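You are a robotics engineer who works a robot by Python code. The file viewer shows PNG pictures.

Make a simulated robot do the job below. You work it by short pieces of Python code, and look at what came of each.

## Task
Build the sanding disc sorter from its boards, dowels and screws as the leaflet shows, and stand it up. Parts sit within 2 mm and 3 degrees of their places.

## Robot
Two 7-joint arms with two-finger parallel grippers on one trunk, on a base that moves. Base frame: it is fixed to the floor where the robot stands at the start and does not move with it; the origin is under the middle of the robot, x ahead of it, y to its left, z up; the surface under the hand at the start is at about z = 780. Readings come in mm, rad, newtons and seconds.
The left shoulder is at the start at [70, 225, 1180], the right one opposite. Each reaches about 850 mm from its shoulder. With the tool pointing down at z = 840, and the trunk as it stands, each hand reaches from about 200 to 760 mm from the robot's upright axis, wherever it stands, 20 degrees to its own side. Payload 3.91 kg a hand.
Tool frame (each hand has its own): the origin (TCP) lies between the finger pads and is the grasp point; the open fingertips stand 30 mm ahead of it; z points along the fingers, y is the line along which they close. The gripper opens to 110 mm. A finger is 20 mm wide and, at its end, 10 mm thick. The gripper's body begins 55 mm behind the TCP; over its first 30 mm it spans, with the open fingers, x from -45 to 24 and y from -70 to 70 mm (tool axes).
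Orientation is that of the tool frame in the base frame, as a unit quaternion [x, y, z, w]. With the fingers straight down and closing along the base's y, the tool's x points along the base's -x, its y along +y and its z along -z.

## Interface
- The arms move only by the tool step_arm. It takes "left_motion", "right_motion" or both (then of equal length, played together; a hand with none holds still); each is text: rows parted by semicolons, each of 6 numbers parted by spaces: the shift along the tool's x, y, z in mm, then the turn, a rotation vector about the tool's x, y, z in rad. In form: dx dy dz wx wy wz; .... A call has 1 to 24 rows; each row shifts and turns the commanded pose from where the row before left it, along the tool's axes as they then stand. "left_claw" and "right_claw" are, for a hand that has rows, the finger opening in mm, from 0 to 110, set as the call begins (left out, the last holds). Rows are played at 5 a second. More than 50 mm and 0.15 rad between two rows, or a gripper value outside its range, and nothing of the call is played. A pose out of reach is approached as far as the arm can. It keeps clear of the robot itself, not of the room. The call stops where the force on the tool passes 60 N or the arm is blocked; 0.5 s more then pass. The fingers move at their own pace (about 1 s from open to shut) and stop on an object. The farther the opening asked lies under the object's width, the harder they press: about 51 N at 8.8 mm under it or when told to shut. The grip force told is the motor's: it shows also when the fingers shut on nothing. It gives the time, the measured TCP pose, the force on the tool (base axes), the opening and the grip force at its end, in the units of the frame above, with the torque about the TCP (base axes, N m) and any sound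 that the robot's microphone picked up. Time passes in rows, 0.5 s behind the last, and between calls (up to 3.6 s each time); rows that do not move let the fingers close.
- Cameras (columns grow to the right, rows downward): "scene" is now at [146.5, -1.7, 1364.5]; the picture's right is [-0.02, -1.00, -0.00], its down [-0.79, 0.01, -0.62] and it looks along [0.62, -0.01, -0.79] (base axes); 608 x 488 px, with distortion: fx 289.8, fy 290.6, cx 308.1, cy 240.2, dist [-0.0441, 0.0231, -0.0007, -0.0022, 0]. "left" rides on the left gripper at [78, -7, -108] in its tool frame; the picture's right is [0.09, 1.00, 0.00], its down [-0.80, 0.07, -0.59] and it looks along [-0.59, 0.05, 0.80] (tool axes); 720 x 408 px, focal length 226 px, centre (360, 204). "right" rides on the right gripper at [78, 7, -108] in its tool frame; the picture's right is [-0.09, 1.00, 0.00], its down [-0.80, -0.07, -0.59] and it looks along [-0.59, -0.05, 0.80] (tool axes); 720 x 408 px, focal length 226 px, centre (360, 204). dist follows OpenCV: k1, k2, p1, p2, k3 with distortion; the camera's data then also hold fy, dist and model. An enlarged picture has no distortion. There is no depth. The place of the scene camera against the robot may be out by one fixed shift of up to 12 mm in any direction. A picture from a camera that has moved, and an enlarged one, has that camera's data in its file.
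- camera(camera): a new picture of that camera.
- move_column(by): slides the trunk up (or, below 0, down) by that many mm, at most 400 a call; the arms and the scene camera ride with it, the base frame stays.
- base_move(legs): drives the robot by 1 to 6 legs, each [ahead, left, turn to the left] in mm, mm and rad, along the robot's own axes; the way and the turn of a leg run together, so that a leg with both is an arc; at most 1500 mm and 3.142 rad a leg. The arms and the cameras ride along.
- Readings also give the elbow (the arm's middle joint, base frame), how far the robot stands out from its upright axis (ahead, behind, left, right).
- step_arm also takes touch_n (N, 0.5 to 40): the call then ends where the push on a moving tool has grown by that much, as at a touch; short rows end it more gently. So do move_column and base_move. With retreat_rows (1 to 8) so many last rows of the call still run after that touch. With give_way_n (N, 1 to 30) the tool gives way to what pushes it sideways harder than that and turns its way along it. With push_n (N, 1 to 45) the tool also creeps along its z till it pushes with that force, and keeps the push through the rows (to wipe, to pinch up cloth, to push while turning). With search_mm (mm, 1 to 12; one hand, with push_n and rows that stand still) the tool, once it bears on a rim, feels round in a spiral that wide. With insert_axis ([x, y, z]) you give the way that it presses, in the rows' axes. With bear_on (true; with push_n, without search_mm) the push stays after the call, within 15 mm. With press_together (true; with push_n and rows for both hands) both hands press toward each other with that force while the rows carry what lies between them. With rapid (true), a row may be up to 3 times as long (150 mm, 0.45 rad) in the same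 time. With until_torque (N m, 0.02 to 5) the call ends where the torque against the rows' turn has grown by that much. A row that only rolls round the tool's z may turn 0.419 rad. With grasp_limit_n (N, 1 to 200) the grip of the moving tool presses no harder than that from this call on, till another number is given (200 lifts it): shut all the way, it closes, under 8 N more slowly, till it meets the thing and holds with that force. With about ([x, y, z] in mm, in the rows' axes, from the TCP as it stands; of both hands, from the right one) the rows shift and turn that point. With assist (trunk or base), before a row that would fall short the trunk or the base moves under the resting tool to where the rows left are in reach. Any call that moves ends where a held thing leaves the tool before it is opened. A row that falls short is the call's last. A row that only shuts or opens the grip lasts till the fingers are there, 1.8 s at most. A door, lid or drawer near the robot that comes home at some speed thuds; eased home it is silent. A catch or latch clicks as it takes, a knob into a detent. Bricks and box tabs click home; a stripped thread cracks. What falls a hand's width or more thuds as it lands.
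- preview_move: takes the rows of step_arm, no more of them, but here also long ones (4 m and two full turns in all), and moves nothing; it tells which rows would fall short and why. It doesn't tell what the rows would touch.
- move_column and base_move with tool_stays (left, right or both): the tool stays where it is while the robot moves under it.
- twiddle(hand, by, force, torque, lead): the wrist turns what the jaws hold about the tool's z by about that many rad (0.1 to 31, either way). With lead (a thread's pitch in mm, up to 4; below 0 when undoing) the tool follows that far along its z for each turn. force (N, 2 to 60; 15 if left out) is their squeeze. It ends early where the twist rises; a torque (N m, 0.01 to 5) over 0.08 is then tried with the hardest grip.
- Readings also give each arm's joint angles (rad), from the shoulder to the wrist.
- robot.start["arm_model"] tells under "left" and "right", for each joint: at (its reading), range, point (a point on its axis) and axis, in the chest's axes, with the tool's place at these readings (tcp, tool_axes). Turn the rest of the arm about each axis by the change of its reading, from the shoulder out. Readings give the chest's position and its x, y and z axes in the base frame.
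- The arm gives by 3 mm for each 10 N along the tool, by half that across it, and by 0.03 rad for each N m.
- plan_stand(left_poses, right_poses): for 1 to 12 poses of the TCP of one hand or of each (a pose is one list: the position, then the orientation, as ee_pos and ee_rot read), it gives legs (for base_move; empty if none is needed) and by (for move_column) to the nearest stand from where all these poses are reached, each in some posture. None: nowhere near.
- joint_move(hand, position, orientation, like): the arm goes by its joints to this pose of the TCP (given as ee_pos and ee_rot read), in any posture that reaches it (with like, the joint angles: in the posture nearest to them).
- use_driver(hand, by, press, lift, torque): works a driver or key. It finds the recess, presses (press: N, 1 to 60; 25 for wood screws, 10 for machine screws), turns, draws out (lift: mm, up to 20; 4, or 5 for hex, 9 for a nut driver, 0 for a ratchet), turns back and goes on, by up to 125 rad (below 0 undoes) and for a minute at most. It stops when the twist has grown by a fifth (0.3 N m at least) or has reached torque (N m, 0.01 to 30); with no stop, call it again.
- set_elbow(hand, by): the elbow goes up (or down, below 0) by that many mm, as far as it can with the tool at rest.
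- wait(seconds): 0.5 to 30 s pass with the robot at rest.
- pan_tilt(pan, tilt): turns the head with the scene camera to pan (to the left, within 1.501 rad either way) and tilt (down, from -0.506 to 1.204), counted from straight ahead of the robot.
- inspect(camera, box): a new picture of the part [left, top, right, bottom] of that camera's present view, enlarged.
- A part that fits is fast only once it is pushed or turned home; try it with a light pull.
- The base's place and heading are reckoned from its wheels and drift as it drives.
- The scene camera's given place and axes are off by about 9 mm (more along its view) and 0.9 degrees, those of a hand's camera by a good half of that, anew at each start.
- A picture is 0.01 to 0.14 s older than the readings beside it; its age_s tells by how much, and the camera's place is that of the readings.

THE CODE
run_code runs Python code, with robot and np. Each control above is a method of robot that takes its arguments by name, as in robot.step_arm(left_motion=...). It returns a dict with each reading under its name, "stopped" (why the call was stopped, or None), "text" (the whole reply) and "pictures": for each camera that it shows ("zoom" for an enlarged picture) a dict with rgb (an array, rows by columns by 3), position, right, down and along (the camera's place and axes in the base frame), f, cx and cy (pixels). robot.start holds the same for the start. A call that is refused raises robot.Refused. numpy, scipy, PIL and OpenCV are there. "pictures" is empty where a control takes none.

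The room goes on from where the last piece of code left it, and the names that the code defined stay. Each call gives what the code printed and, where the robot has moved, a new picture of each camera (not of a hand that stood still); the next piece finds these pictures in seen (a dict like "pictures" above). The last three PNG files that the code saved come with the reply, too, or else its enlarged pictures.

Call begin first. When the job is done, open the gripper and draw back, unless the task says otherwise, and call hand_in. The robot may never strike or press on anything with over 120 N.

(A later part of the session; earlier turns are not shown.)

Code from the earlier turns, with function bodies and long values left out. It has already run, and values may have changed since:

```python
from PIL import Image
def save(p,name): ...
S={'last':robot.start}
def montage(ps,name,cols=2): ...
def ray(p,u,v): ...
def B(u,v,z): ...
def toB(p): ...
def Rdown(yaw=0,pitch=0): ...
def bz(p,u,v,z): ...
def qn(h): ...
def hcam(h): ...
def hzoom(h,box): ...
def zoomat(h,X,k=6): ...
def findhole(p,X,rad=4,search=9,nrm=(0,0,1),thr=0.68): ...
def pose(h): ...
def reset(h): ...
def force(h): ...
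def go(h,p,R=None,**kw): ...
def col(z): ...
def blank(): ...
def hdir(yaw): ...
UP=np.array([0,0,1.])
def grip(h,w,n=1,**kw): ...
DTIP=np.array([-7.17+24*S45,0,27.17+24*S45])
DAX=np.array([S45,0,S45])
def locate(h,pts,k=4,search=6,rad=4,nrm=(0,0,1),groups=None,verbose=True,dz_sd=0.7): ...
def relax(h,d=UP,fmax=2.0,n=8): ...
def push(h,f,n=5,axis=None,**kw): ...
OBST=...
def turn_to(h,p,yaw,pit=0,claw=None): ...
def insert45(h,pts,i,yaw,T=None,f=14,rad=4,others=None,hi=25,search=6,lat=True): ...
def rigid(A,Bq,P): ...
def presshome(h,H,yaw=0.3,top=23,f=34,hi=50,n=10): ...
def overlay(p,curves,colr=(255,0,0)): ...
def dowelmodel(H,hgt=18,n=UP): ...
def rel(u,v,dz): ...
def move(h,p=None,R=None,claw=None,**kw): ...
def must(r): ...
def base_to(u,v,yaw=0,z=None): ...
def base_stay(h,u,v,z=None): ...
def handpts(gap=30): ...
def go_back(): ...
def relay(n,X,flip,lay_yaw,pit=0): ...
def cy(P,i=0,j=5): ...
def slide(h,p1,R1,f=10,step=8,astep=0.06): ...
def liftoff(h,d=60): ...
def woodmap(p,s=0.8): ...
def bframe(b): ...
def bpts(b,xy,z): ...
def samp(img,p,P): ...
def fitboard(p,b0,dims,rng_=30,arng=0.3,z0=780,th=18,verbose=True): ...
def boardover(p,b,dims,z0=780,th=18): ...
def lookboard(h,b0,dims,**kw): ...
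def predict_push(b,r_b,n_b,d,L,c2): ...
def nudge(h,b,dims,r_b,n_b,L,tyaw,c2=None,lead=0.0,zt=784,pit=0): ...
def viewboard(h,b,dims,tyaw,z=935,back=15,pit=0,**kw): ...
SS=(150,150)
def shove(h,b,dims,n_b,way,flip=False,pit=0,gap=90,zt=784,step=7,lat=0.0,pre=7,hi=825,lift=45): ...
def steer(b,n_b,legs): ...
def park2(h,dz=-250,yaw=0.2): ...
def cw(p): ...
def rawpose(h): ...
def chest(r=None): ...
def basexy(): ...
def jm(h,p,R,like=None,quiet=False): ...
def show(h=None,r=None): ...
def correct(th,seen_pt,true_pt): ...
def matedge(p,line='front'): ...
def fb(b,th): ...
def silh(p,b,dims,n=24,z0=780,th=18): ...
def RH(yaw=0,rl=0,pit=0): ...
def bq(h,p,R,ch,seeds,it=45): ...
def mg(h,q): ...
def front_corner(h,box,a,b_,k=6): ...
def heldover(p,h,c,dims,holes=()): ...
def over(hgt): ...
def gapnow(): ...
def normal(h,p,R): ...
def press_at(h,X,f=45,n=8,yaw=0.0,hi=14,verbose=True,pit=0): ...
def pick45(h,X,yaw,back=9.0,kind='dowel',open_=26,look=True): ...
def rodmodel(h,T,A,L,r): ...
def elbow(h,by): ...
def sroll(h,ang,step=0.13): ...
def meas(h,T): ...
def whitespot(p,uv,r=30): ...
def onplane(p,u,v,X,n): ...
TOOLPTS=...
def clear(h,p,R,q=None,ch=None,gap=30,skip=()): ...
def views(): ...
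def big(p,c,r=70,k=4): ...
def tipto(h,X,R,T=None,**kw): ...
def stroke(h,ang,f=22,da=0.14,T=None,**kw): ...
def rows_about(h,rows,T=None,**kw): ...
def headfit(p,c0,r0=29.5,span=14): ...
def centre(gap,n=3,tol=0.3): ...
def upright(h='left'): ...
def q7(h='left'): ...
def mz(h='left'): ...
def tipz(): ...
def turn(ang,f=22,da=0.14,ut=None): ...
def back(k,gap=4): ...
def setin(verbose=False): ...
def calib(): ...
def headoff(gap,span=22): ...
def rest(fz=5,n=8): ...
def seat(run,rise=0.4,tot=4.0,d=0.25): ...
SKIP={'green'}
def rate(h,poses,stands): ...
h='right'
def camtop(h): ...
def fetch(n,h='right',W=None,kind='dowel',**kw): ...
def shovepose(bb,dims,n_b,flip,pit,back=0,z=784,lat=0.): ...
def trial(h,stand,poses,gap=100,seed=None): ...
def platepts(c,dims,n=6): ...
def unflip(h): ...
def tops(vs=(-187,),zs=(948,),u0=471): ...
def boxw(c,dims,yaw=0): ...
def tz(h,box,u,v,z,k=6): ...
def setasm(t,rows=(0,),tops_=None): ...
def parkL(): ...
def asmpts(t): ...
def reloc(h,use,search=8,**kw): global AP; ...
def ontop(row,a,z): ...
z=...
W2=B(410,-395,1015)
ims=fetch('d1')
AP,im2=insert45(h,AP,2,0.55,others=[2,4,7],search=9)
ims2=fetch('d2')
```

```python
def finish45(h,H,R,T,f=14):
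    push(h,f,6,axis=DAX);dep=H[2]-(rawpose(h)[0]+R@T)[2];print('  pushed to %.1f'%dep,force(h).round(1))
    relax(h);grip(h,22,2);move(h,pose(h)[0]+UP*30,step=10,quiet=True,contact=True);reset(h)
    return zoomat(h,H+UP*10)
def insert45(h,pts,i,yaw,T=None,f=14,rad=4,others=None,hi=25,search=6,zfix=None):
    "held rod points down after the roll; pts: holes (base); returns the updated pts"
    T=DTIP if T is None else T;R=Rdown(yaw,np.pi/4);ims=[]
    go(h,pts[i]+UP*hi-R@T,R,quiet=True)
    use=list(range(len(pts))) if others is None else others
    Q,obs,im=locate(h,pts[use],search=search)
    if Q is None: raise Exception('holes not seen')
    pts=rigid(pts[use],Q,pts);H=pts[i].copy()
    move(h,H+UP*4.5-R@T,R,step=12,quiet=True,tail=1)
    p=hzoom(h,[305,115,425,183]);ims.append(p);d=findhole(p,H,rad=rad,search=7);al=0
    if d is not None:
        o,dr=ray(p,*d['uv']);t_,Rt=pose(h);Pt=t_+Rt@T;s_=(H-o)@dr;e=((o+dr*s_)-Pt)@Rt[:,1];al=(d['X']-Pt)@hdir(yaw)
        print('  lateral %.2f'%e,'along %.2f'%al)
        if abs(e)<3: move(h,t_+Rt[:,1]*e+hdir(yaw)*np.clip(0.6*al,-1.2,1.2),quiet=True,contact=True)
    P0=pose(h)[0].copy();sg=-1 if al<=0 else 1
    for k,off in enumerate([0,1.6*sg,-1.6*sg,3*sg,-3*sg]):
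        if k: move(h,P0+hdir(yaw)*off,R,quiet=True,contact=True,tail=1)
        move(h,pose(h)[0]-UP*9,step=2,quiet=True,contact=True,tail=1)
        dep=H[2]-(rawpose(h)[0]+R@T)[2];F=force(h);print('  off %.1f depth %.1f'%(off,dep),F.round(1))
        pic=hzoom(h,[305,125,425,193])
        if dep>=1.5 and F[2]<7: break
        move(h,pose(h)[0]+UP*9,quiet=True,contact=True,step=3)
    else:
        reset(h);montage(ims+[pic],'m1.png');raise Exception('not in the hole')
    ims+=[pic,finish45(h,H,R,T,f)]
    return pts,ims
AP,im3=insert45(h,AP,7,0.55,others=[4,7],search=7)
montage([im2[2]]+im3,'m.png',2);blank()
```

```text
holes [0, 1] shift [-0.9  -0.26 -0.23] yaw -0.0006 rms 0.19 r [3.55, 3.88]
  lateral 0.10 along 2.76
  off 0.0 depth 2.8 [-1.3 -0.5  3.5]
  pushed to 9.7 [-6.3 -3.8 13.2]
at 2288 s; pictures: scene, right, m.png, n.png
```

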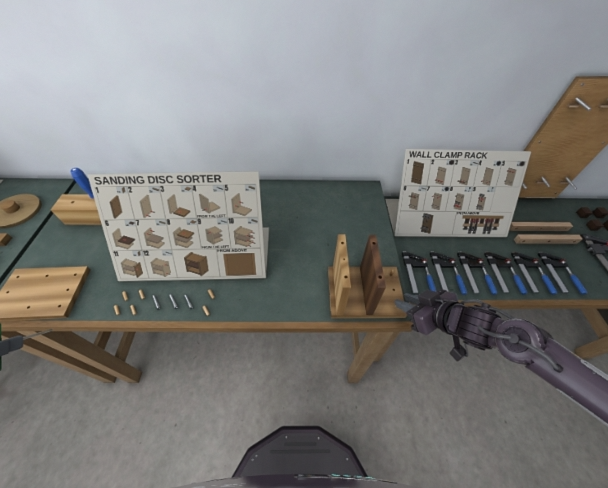

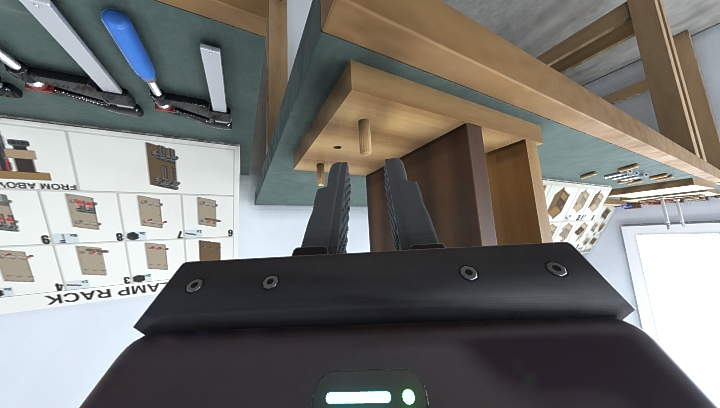

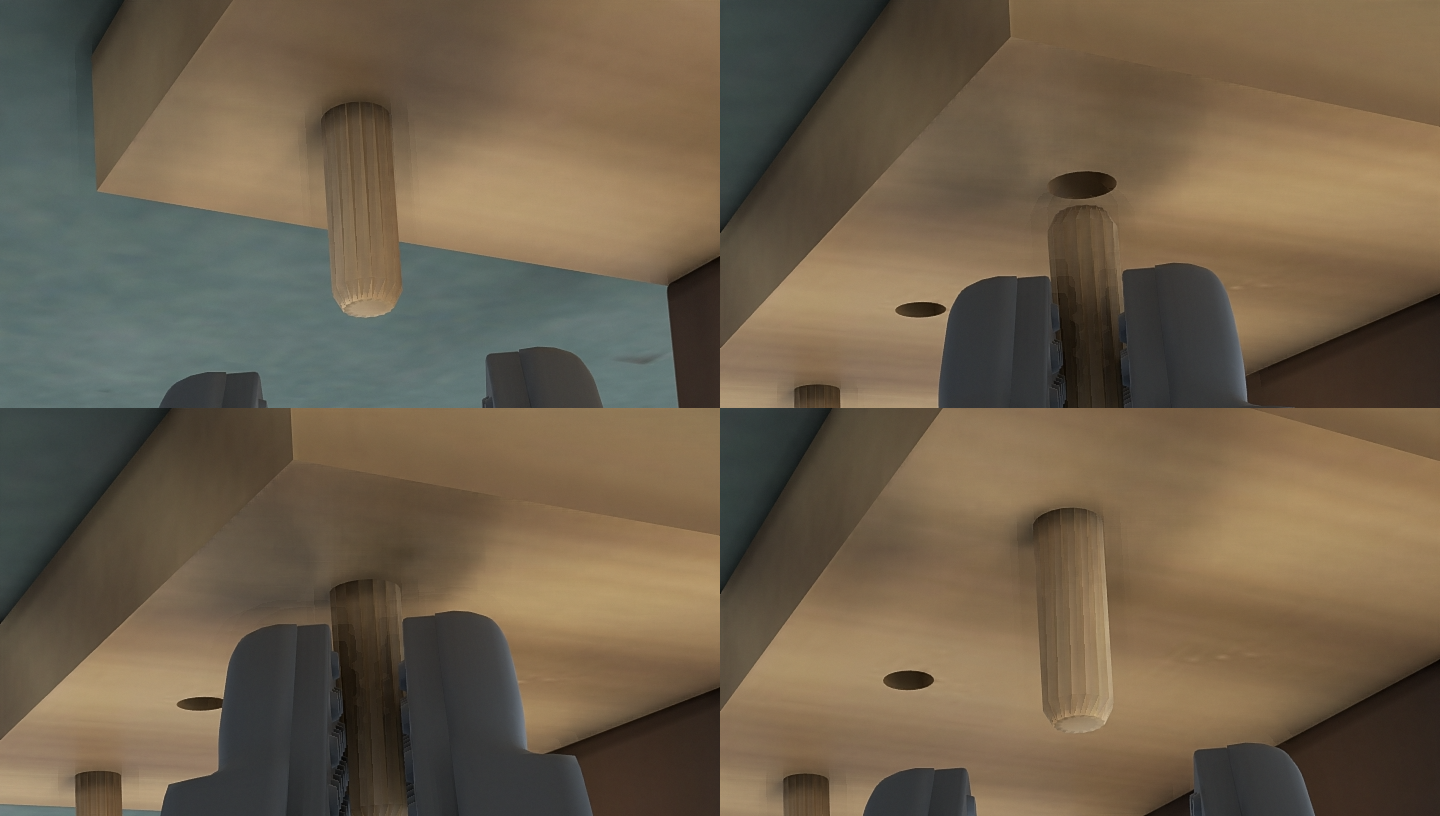

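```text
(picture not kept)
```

```python
setasm(toB((AP[8]+AP[9])/2),(0,1))
must(move(h,B(420,-390,905),Rdown(1.0,0.3),claw=0,quiet=True))
must(move(h,B(425,-360,890),Rdown(1.5,0),quiet=True));print(qn(h))
presshome(h,AP[7],yaw=1.5,top=23);print(qn(h))
presshome(h,AP[2],yaw=1.5,top=23);print(qn(h))
must(move(h,B(460,-400,890),Rdown(1.4,0.5),claw=80,tail=1,quiet=True))
reloc(h,[4],dz_sd=0.3)
montage([overlay(zoomat(h,AP[i]+UP*9),dowelmodel(AP[i])) for i in (2,7)],'m.png');blank()
```

```text
[ 0.881  0.813 -1.15   1.424 -1.379 -0.429  0.524]
  top was 24.5, now 17.7 [-2.9 -1.2 34.4]
[ 0.929  0.791 -1.25   1.421 -1.337 -0.408  0.574]
  top was 22.9, now 17.6 [-6.3 -1.8 34. ]
[ 1.082  0.508 -1.274  0.857 -1.311 -0.339  0.298]
  holes [0] shift [0.12 0.73 0.  ] yaw 0.0000 rms 0.00 r [3.61]
  work at [ 472.7 -267.8  797.5] yaw -0.0081
at 2307 s; pictures: scene, right, m.png, n.png
```

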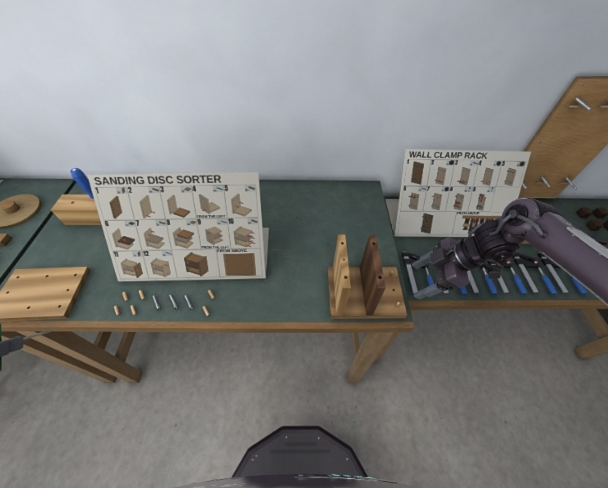

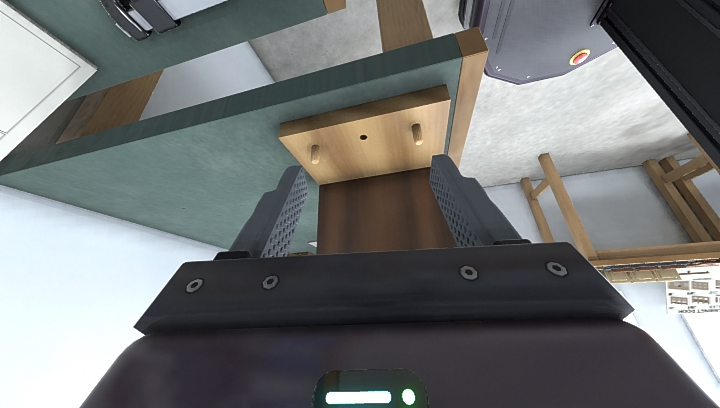

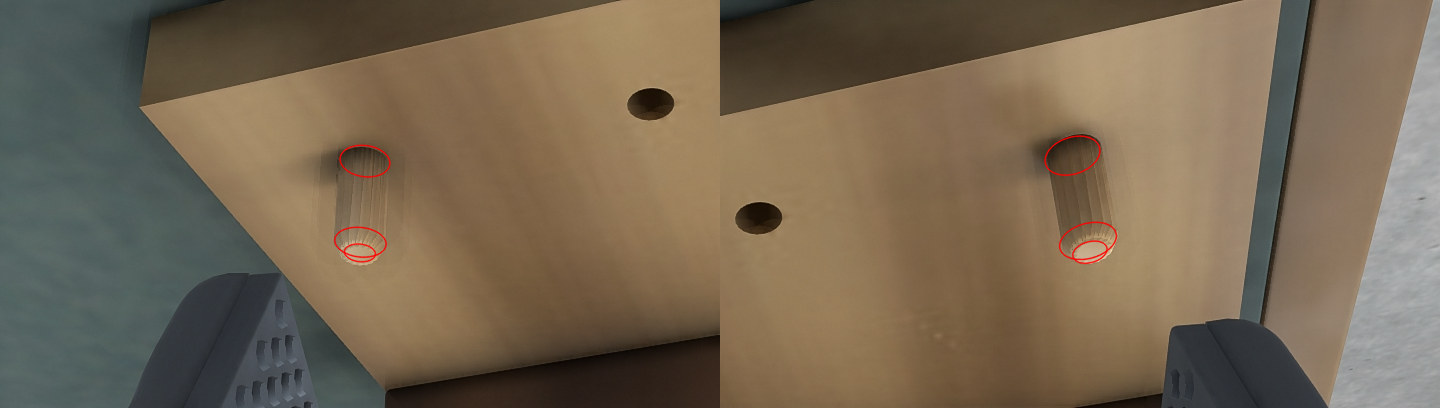

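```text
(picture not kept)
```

```python
OBST['dow']=((415,-353,798),(528,-337,817))
bL2=np.array([833,194,0.0])
P1=[shovepose(bL2,SS,(0,-1),True,0.25,7,825)]+[shovepose(np.array([833,v,0]),SS,(0,-1),True,0.25) for v in (194,120,50,-10,-75)]
for st in [(290,230,1280),(300,160,1280),(310,160,1320),(310,100,1280)]: trial(h,st,P1,90)
```

```text
(290, 230, 1280) 0.33 ('leaf', 36) | 0.38 ('leaf', 9) | 0.38 ('leaf', 10) | 0.39 ('leaf', 14) | 0.40 ('leaf', 34) | 0.39 
(300, 160, 1280) 0.20 ('leaf', 36) | 0.14 ('leaf', 10) | 0.37 ('leaf', 9) | 0.39 ('leaf', 22) | 0.40 ('leaf', 48) | 0.40 
(310, 160, 1320) 0.16 ('leaf', 39) | 0.06 ('leaf', 17) | 0.42 ('leaf', 14) | 0.42 ('leaf', 23) | 0.42 ('leaf', 49) | 0.43 
(310, 100, 1280) none | none | 0.26 ('leaf', 5) | 0.37 ('leaf', 28) | 0.39 ('leaf', 58) | 0.40
at 2307 s; pictures: none, as the robot has not moved
```

```python
for pit in (0.0,0.12):
    P1=[shovepose(bL2,SS,(0,-1),True,pit,7,825)]+[shovepose(np.array([833,v,0]),SS,(0,-1),True,pit) for v in (194,120,50,-10,-75)]
    for st in [(310,260,1330),(340,260,1330),(340,300,1360),(340,200,1330)]: trial(h,st,P1,90)
pl,Rl=pose('left');print(toB(pl)-np.r_[basexy()[:2],0])
for st in [(340,260,1330),(340,200,1330)]:
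    d=B(st[0],st[1],st[2])-B(*basexy()[:2],chest()[0][2]);print(clear('left',pl+d,Rl,qn('left'),(chest()[0]+d,chest()[1]),skip=SKIP))
```

```text
(310, 260, 1330) 0.21 ('leaf', 46) | 0.26 ('leaf', 13) | 0.25 ('leaf', 12) | 0.29 ('leaf', 18) | 0.33 ('leaf', 24) | 0.35 ('leaf', 42)
(340, 260, 1330) 0.23 ('leaf', -49) | 0.30 ('leaf', -45) | 0.39 ('leaf', -62) | 0.43 ('leaf', -47) | 0.46 ('leaf', -53) | 0.49 ('leaf', -17)
(340, 300, 1360) 0.32 ('leaf', -34) | 0.38 ('leaf', -39) | 0.50 ('leaf', -48) | 0.50 ('leaf', -48) | 0.52 ('leaf', -54) | 0.53 ('leaf', -16)
(340, 200, 1330) 0.17 ('leaf', 22) | 0.17 ('leaf', -22) | 0.34 ('leaf', -45) | 0.41 ('leaf', -54) | 0.44 ('leaf', -25) | 0.46 ('leaf', 8)
(310, 260, 1330) 0.27 ('leaf', -19) | 0.33 ('leaf', -38) | 0.36 ('leaf', -53) | 0.35 ('leaf', -50) | 0.44 ('leaf', -37) | 0.49 ('leaf', -4)
(340, 260, 1330) 0.34 ('leaf', 53) | 0.36 ('leaf', 23) | 0.37 ('leaf', 23) | 0.39 ('leaf', 22) | 0.40 ('leaf', 34) | 0.41 
(340, 300, 1360) 0.33 ('leaf', 49) | 0.40 ('leaf', 22) | 0.40 ('leaf', 21) | 0.42 ('leaf', 21) | 0.43 ('leaf', 28) | 0.44 ('leaf', 53)
(340, 200, 1330) 0.20 ('leaf', -30) | 0.23 ('leaf', -33) | 0.38 ('leaf', -48) | 0.36 ('leaf', -39) | 0.40 ('leaf', -16) | 0.39 ('leaf', 10)
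[ 294.532  474.581 1048.2  ]
{}
{}
at 2307 s; pictures: none, as the robot has not moved
```

```python
must(move(h,B(440,-390,1030),Rdown(1.4,0.2),quiet=True))
col(1420);print(toB(pose(h)[0]))
must(move(h,rel(490,-120,-280),Rdown(1.5,0.15),claw=90,quiet=True));print(qn(h),toB(pose(h)[0]))
base_to(100,230);base_to(328,260)
print(toB(pose(h)[0]),qn(h))
p=hcam(h);bL2=lookboard(h,bL2,SS);Image.fromarray(S['lb']).save('m.png')
```

```text
[ 440.457 -390.401 1109.7  ]
[ 1.719  0.637 -1.843  1.735 -1.229  0.145  1.178] [ 432.315 -205.145 1136.07 ]
base [102.856 224.734  -0.005]
base [334.299 263.963  -0.009]
[ 819.469  146.187 1135.9  ] [ 1.719  0.63  -1.843  1.728 -1.232  0.147  1.176]
  board [834.667 192.232   0.009] edge points [24, 0, 24, 24] grow 0.46 mad 0.23
at 2317 s; pictures: scene, right, left, m.png
```

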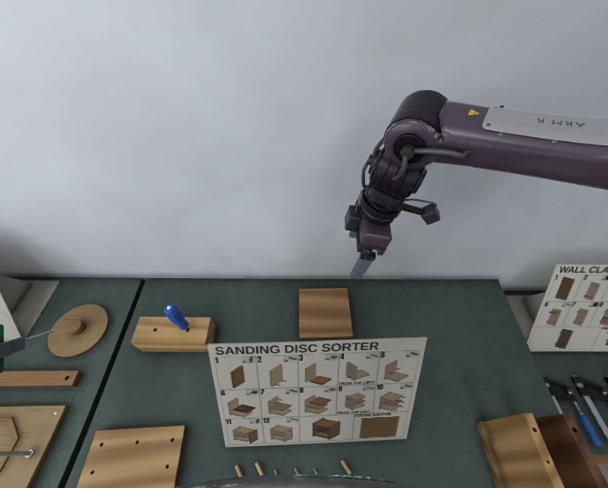

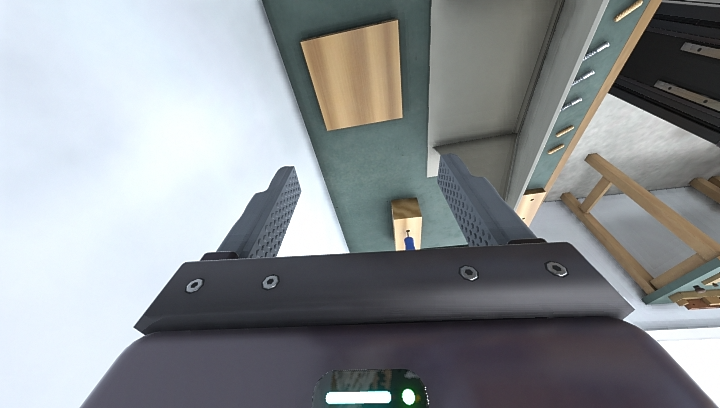

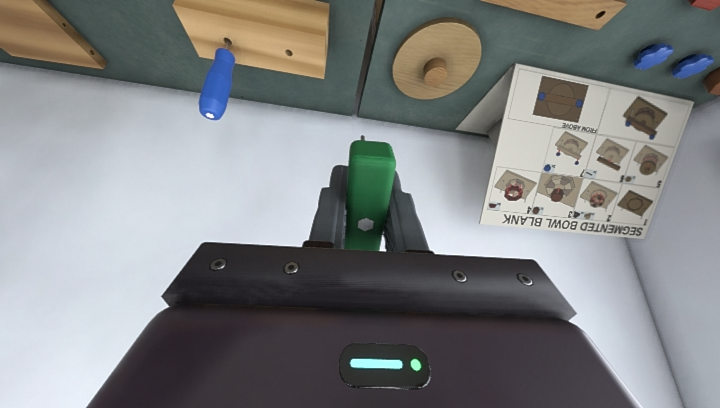

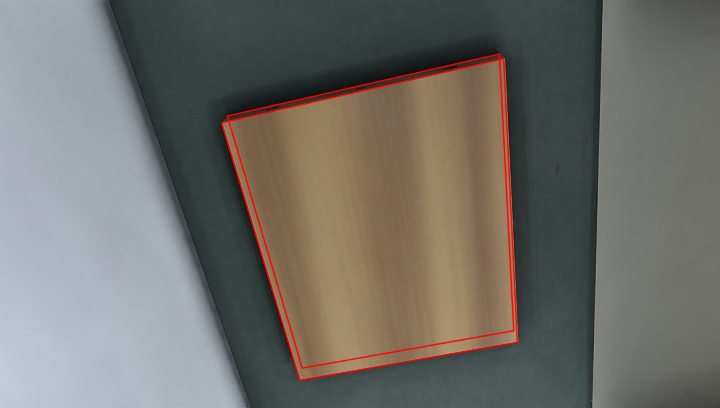

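```python
def room(h):
    w=clear(h,*rawpose(h),qn(h),gap=S['last'][h+'_finger_gap'],skip=SKIP);w.pop('bench',None);print('  room',w,qn(h),toB(S['last'][h+'_elbow']).round());return min(w.values()) if w else 99
base_to(334,264,z=1335)
P,R=shovepose(bL2,SS,(0,-1),True,0.12,7,900)
must(go(h,P,R));room(h)
bL2=lookboard(h,bL2,SS) if False else bL2
elbow(h,60);room(h)
must(go(h,P-UP*70,R));room(h)
```

```text
right p [833.5 282.7 930.6] z [-0.001  0.123 -0.992] y [-1.    -0.011 -0.   ] F [ 0.6  0.1 -0.5] M [-0.04 -0.01  0.  ] gap 89.6 0.1
  room {} [ 1.491  0.126 -1.939  1.267 -1.07   0.086  1.148] [ 692.    3. 1298.]
right [ 1.679  0.016 -2.276  1.326 -0.773  0.288  1.377]
  room {'wall': 58} [ 1.679  0.016 -2.276  1.326 -0.773  0.288  1.377] [ 690.   32. 1357.]
right p [833.6 282.4 860.9] z [-0.004  0.113 -0.994] y [-1.    -0.011  0.003] F [-0.5  0.5  0.5] M [-0.03 -0.03  0.03] gap 89.6 0.1
  room {'leaf': 57} [ 1.447 -0.007 -2.21   1.122 -0.827  0.187  1.216] [ 686.   37. 1288.]
at 2324 s; pictures: scene, right, left
```

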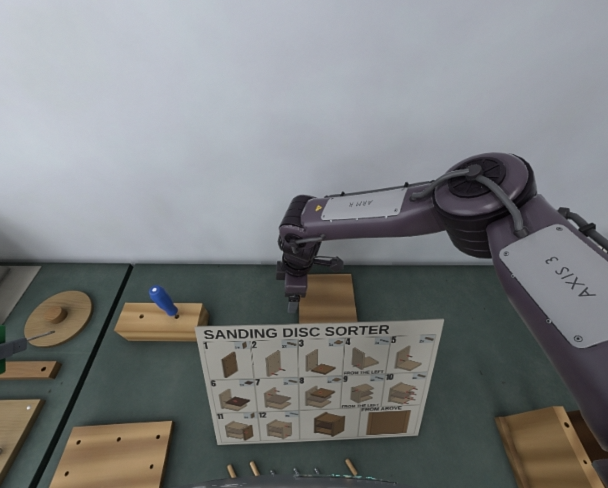

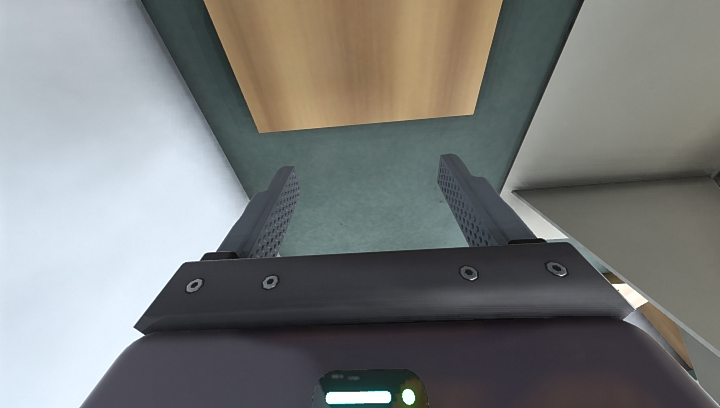

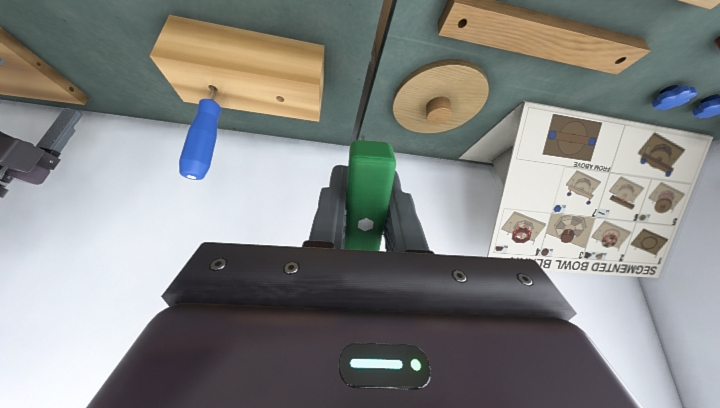

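```python
way=steer(bL2,(0,-1),[(40,0.005),(45,0),(45,0),(45,-0.2),(40,-0.2),(45,0),(9,0)]);print(np.round(way,2))
shove(h,bL2,SS,(0,-1),way,flip=True,pit=0.12,gap=90);room(h)
must(go(h,B(815,-90,960),Rdown(np.pi/2,0.05),claw=100,quiet=True));room(h)
bL2=lookboard(h,way[-1],SS);Image.fromarray(S['lb']).save('m.png')
p=hcam(h)
```

```text
[[834.95 152.23   0.  ]
 [835.07 107.23   0.  ]
 [835.07  62.23   0.  ]
 [830.58  17.53  -0.2 ]
 [822.63 -21.67  -0.2 ]
 [818.15 -66.37   0.  ]
 [818.15 -75.37   0.  ]]
  shoved; F [0.6 1.4 0.7]
  room {'leaf': 58} [ 1.484  0.719 -2.183  1.449 -0.82   0.094  0.756] [ 622. -163. 1304.]
  room {} [ 1.721  0.993 -2.162  1.566 -1.077  0.124  0.564] [ 562. -214. 1353.]
  board [818.106 -75.321  -0.005] edge points [24, 24, 24, 24] grow 0.18 mad 0.35
at 2345 s; pictures: scene, right, m.png
```

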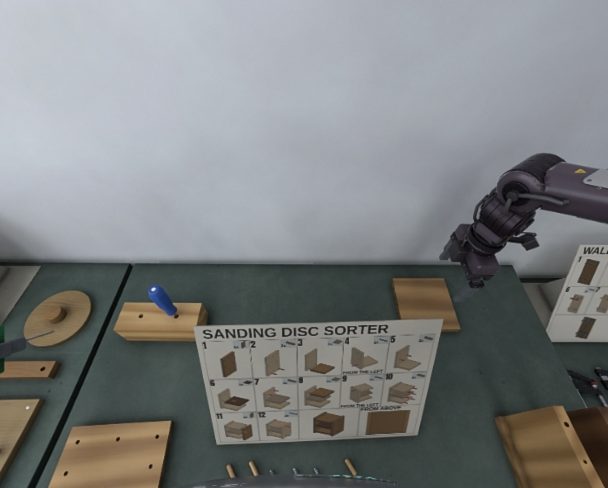

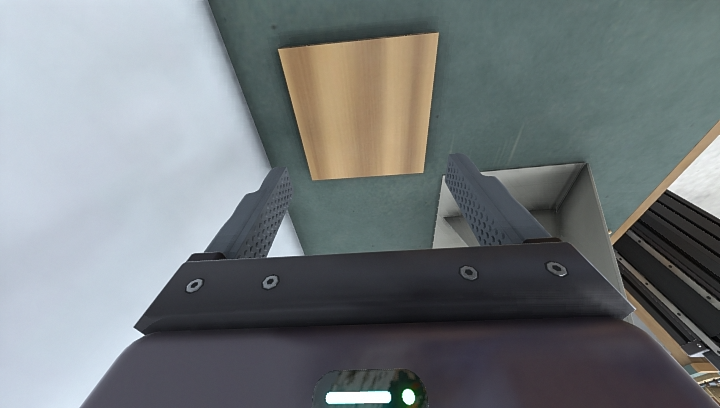

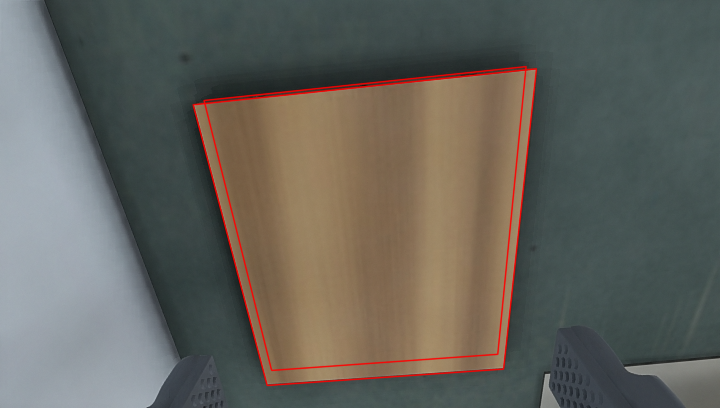

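```python
print('plate corner',bz(p,441.5,175,782),'leaf corner',bz(p,585,162,782))
base_stay(h,295,90,1320)
must(turn_to(h,B(815,-78,960),0.1,0.05));room(h)
bL2=lookboard(h,bL2,SS);p=hcam(h)
way=steer(bL2,(-1,0),[(50,0),(50,0),(50,0)]);print(np.round(way,2))
shove(h,bL2,SS,(-1,0),way,flip=True,pit=0.22,gap=84);room(h)
must(move(h,pose(h)[0]+UP*70,quiet=True))
base_stay(h,150,50,1330)
must(go(h,B(665,-78,965),Rdown(0.0,0),claw=100));room(h)
bL2=lookboard(h,way[-1],SS);Image.fromarray(S['lb']).save('m.png')
```

```text
plate corner [713.4  15.6 782. ] leaf corner [522.7  11.5 782. ]
base [291.23   88.35   -0.005] hand [815. -91. 961.]
  room {} [ 1.508  0.595 -1.815  1.497 -1.251 -0.068  2.372] [ 604. -304. 1306.]
  board [818.03  -76.134  -0.006] edge points [24, 24, 24, 24] grow 0.48 mad 0.12
[[768.03 -75.98   0.  ]
 [718.03 -75.98   0.  ]
 [668.03 -75.98   0.  ]]
  shoved; F [1.3 0.2 0.2]
  room {'leaf': 48} [ 1.283  0.688 -1.902  1.691 -0.941 -0.461  2.492] [ 573. -326. 1253.]
base [149.347  48.994   0.01 ] hand [753. -75. 931.]
right p [664.4 -77.3 965. ] z [-0.     0.002 -1.   ] y [0.001 1.    0.002] F [ 0.3 -0.1  0.8] M [-0.01 -0.02 -0.03] gap 99.6 0.1
  room {'leaf': 29} [ 1.468  0.499 -1.761  1.45  -1.319 -0.063  2.531] [ 477. -308. 1304.]
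  board [668.207 -74.06   -0.   ] edge points [24, 24, 24, 24] grow 0.51 mad 0.12
at 2374 s; pictures: scene, right, left, m.png
```

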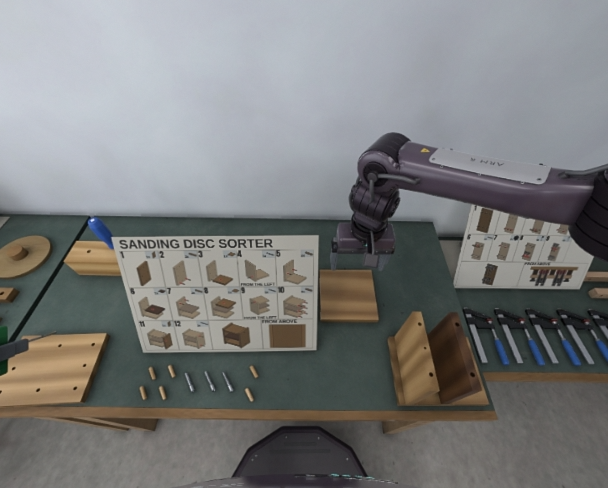

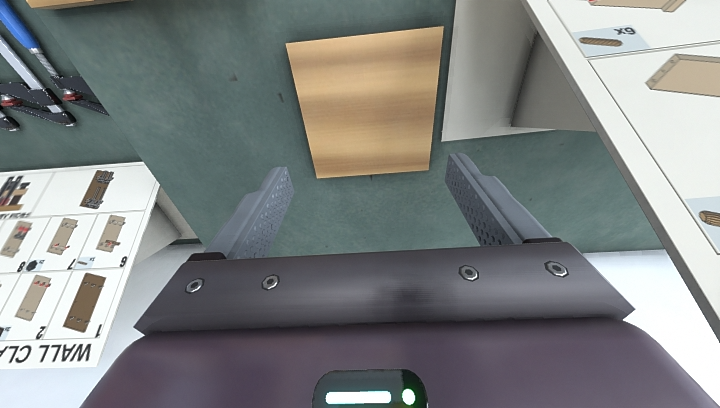

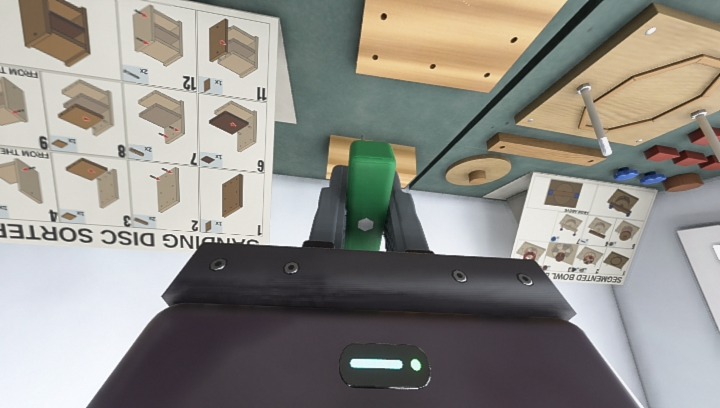

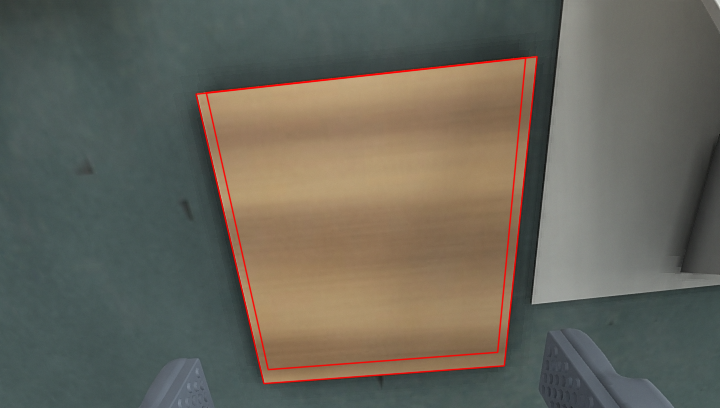

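```python
p=hcam(h);print('plate corner',bz(p,441.5,141.5,782),'plate edge',bz(p,456,1,782))
must(go(h,B(560,-78,985),Rdown(0.1,0),quiet=True));room(h)
p=hcam(h);z=zoomat(h,B(522,12,782),6);print(matedge(p))
obs=locate(h,AP[[8,10]],search=12)
save(z,'m.png')
```

```text
plate corner [711.6  18.1 782. ] plate edge [575.4  14.3 782. ]
  room {'leaf': 49, 'brd1': 40} [ 1.59   0.646 -1.881  1.941 -1.285 -0.099  2.756] [ 455. -348. 1332.]
None
  holes [0] shift [-0.73 -0.54  0.  ] yaw 0.0000 rms 0.00 r [3.92]
at 2376 s; pictures: scene, right, m.png
```

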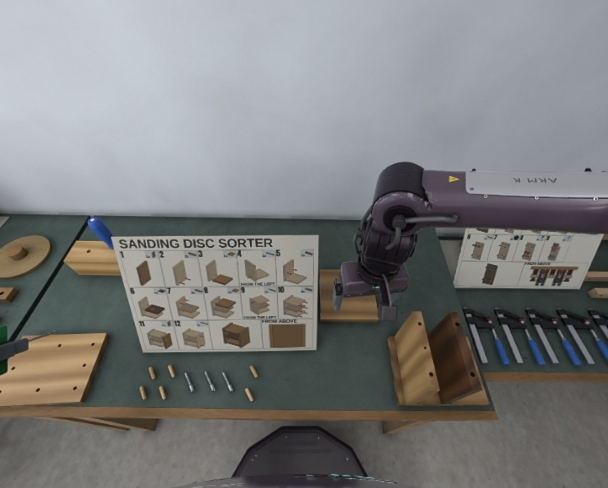

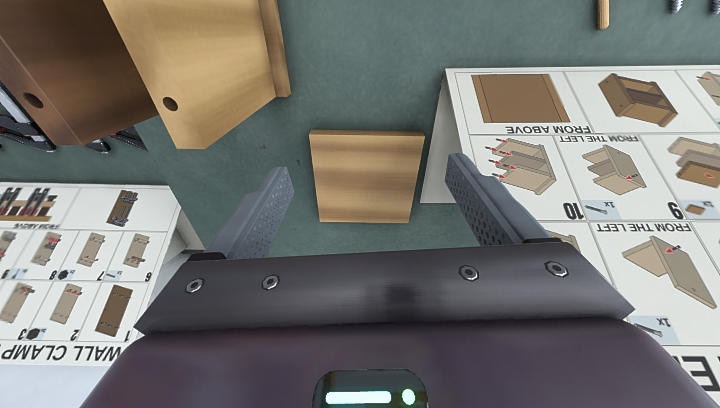

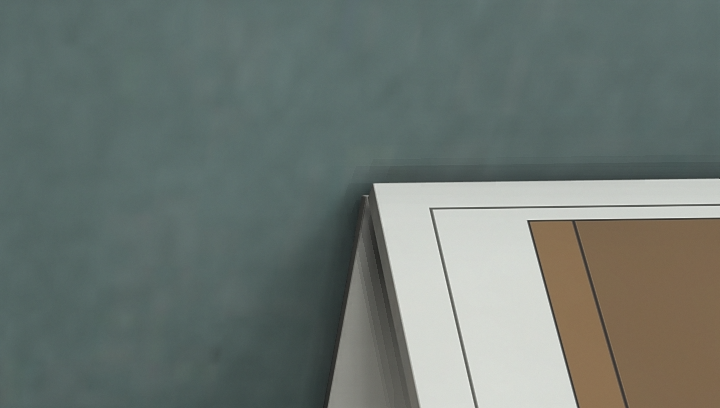

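```python
print('sheet corner',bz(z,374,184,782),bz(z,374,184,784),'plate corner',bz(z,366,196,782))
way=steer(bL2,(-1,0),[(50,0.03),(70,0.0),(80,0)]);print(np.round(way,2))
must(go(h,B(700,-76,960),Rdown(0.0,0),quiet=True))
shove(h,bL2,SS,(-1,0),way,flip=True,pit=0.0,gap=84);room(h)
must(move(h,pose(h)[0]+UP*60,quiet=True))
base_stay(h,40,30)
must(go(h,B(450,-74,965),Rdown(0.0,0),claw=100,quiet=True));room(h)
bL2=lookboard(h,way[-1],SS);Image.fromarray(S['lb']).save('m.png')
p=hcam(h);print(matedge(p))
```

```text
sheet corner [518.2  13.8 782. ] [518.   13.2 784. ] plate corner [520.2  12.8 782. ]
[[618.21 -74.8    0.03]
 [548.23 -75.85   0.  ]
 [468.23 -75.85   0.  ]]
  shoved; F [1.7 0.3 1.2]
  room {'leaf': 37, 'brd1': 46} [ 1.11   0.613 -1.665  1.662 -1.229 -0.408  2.571] [ 434. -342. 1212.]
base [40.719 32.299 -0.007] hand [560. -77. 919.]
  room {'brd1': 44} [ 1.478  0.565 -1.808  1.861 -1.318 -0.159  2.854] [ 351. -348. 1303.]
  board [467.21  -78.276   0.001] edge points [24, 0, 22, 22] grow 0.29 mad 0.06
{'u': np.float64(389.5), 'v': np.float64(45.0), 'slope': np.float64(0.0095), 'n': 8, 'span': np.float64(70.0)}
at 2401 s; pictures: scene, right, left, m.png
```

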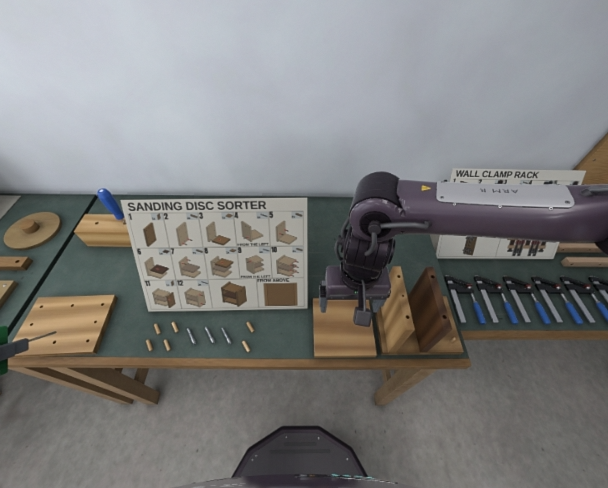

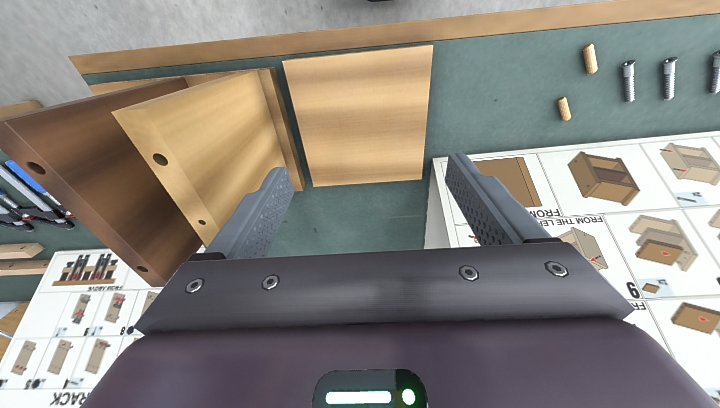

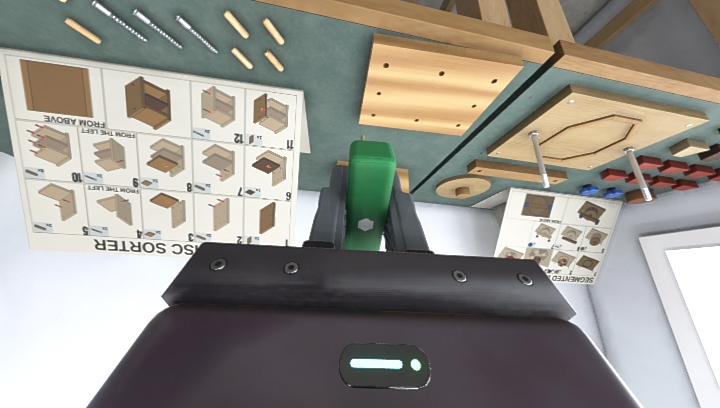

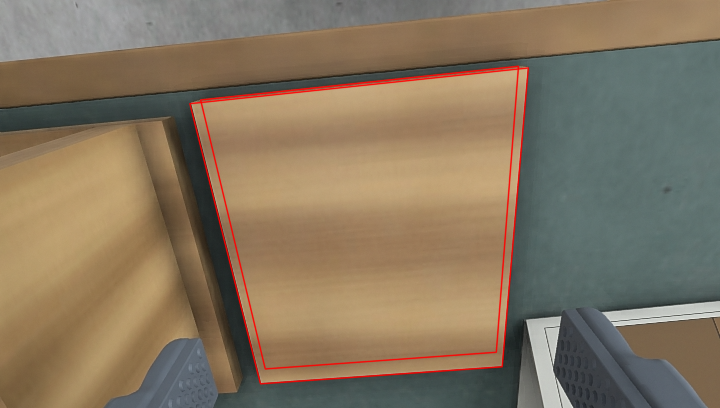

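```python
way=steer(bL2,(-1,0),[(bL2[0]-407,0)]);print(np.round(way,2))
must(move(h,B(545,-76,940),claw=84,quiet=True))
shove(h,bL2,SS,(-1,0),way,flip=True,pit=0.0,gap=84)
must(move(h,pose(h)[0]+UP*90,quiet=True))
base_to(-30,30)
must(go(h,B(400,-74,965),Rdown(0.0,0),claw=100,quiet=True))
bL2=lookboard(h,way[-1],SS);lb=S['lb'];print(matedge(hcam(h)))
def levelup(b):
    must(move(h,pose(h)[0]+B(30,-40,60),claw=44,quiet=True))
    base_to(-140,b[1]+135)
    must(move(h,B(310,b[1]-5,930),Rdown(0.2,0.8),quiet=True))
    must(move(h,B(285,b[1],900),RH(b[2],np.pi/2+0.5),quiet=True))
    must(move(h,B(285,b[1],860),RH(b[2],np.pi/2),quiet=True))
    col(1275)
    must(go(h,B(b[0],b[1],789)-hdir(b[2])*122,RH(b[2],np.pi/2)));print(qn(h))
levelup(bL2)
p=hcam(h);montage([lb,boardover(p,bL2,SS)],'m.png');blank()
```

```text
[[407.   -78.31   0.  ]]
  shoved; F [1.  0.2 0.9]
base [-29.9    26.709  -0.003]
  board [406.437 -78.956   0.001] edge points [24, 24, 14, 12] grow 0.16 mad 0.05
{'u': np.float64(388.7), 'v': np.float64(144.0), 'slope': np.float64(0.0077), 'n': 27, 'span': np.float64(270.0)}
base [-139.279   60.194    0.001]
right p [283.7 -80.  790.5] z [1.    0.002 0.001] y [ 0.001  0.001 -1.   ] F [ 0.7  0.1 -0.2] M [-0.01  0.01  0.03] gap 44.2 0.2
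[-0.091  0.37  -1.094  1.297  1.162  0.202 -0.946]
at 2427 s; pictures: scene, right, left, m.png, n.png
```

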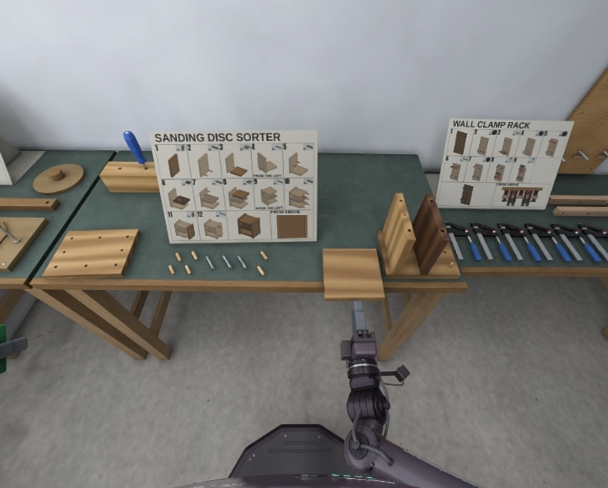

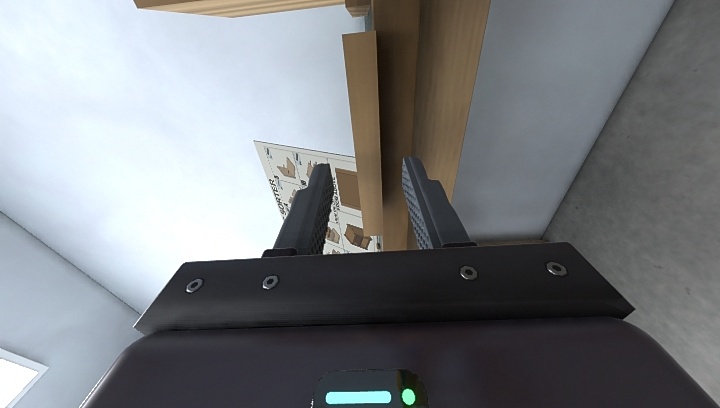

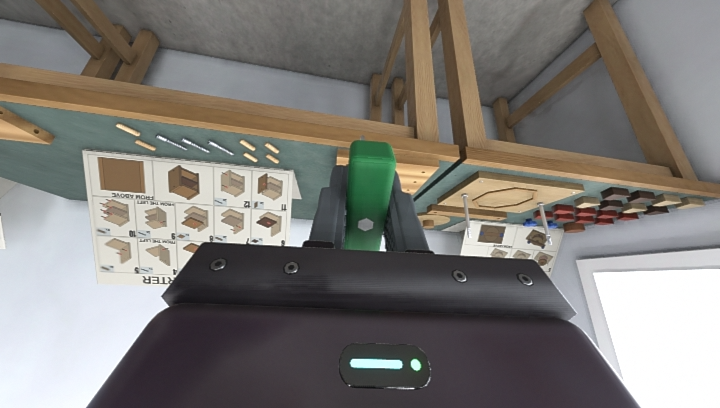

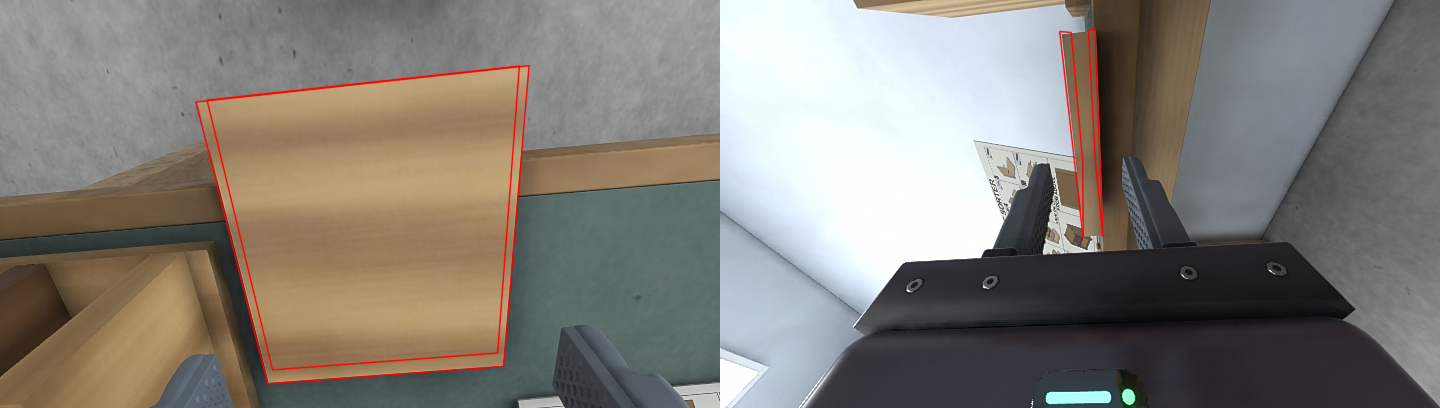

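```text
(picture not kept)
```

```python
R=RH(bL2[2],np.pi/2)
r=move(h,B(bL2[0],bL2[1]+0.5,789.3)-hdir(bL2[2])*71.8,R,step=8,touch_n=5,tail=1);print(r['stopped'])
grip(h,0,6);show(h)
PB=np.array([0,0,71.8])
must(move(h,pose(h)[0]+UP*40,contact=True,step=6,tail=2))
z1=hzoom(h,[300,0,420,68]);L=heldover(None,h,PB,(150,18,150));im=overlay(z1,L)
TOOLPTS['right']=platepts(PB,(150,18,150))
must(move(h,B(336,-76,905),step=20,quiet=True))
sroll(h,np.pi/2)
col(1335)
must(move(h,B(340,-76,1055),RH(0,np.pi),step=25,quiet=True))
base_to(-75,-200)
must(go(h,B(401,-346,1055),RH(-0.005,np.pi)));print(qn(h),qn('left'))
Image.fromarray(im).save('m.png')
```

```text
right p [336.2 -78.7 790.7] z [1.    0.002 0.001] y [ 0.001  0.001 -1.   ] F [-0.  -0.9 -0.7] M [ 0.02  0.01 -0.02] gap 44.2 0.0
None
right p [336.4 -78.5 790.2] z [ 1.     0.002 -0.001] y [-0.001 -0.001 -1.   ] F [ 0.4  0.3 -0.5] M [ 0.04 -0.03 -0.02] gap 17.6 50.9
right p [334.9 -78.6 828.7] z [ 1.    -0.002 -0.001] y [-0.001 -0.001 -1.   ] F [-0.3  0.4 -2. ] M [ 0.02  0.2  -0.01] gap 17.6 51.3
base [ -78.878 -200.937   -0.004]
right p [ 400.4 -346.  1053.6] z [ 1.    -0.008  0.002] y [0.007 1.    0.003] F [-0.7 -0.3 -3.7] M [-0.02  0.19 -0.01] gap 17.6 51.0
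[-0.208  0.522 -0.78   2.065  0.88  -0.136  0.155] [ 1.763  2.452 -1.965  2.304 -0.848 -0.225  1.377]
at 2446 s; pictures: scene, right, left, m.png
```

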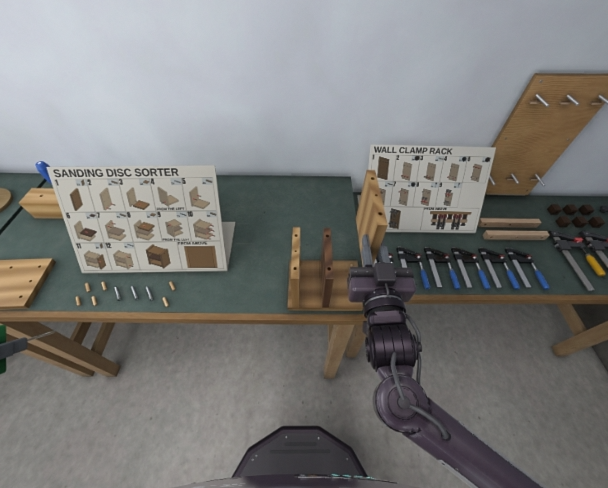

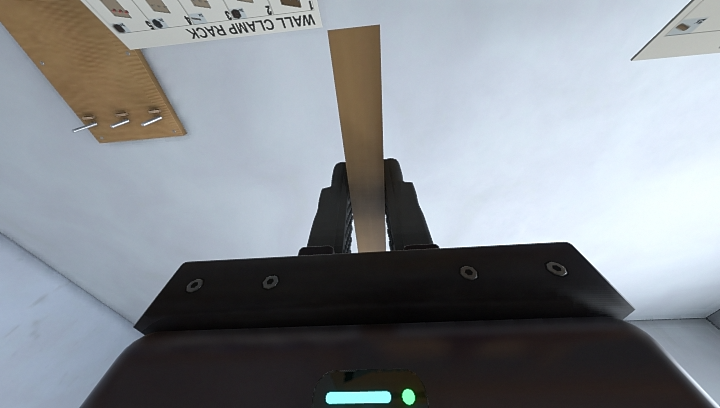

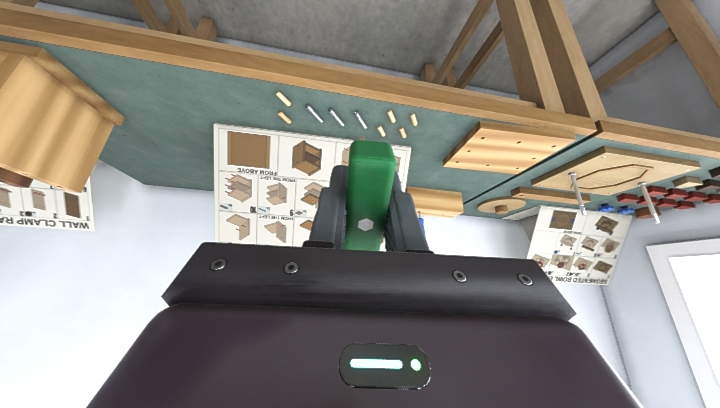

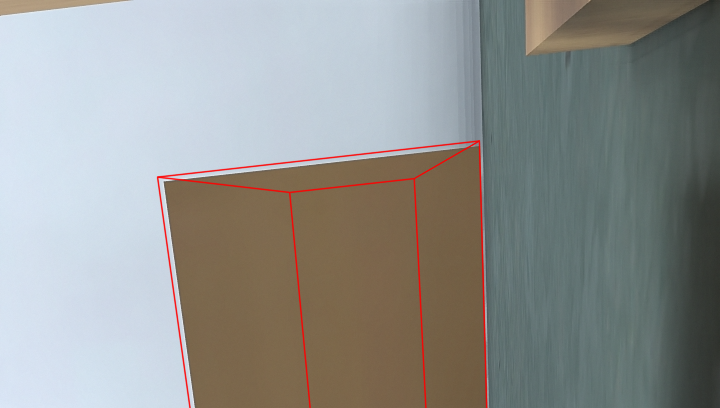

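```python
must(go(h,B(401,-346,900),RH(-0.005,np.pi),step=20))
base_stay('right',-22,-272)
must(move('left',rel(350,290,-275),Rdown(-0.6,0.6),quiet=True));print(qn('left'),toB(S['last']['left_elbow'])-toB(chest()[0]))
if qn('left')[1]>1.3: elbow('left',-120)
print(toB(S['last']['left_elbow'])-toB(chest()[0]))
```

```text
(close: {'brd2': 45, 'asm2': 27, 'dow': 8, 'bench': 45} )
right p [ 400.1 -344.4  900.8] z [ 1.    -0.006 -0.   ] y [0.006 1.    0.001] F [-1.   0.9 -3.5] M [ 0.01  0.22 -0.04] gap 17.6 51.0
base [ -22.347 -276.679   -0.007] hand [ 401. -346.  900.]
[ 1.726  1.963 -1.97   2.487 -0.853 -0.157  1.375] [-32.487 511.843 -22.4  ]
left [ 2.433  2.236 -2.41   2.459 -1.288 -0.253  1.285]
[ -39.573  471.836 -146.7  ]
at 2455 s; pictures: scene, right, left
```

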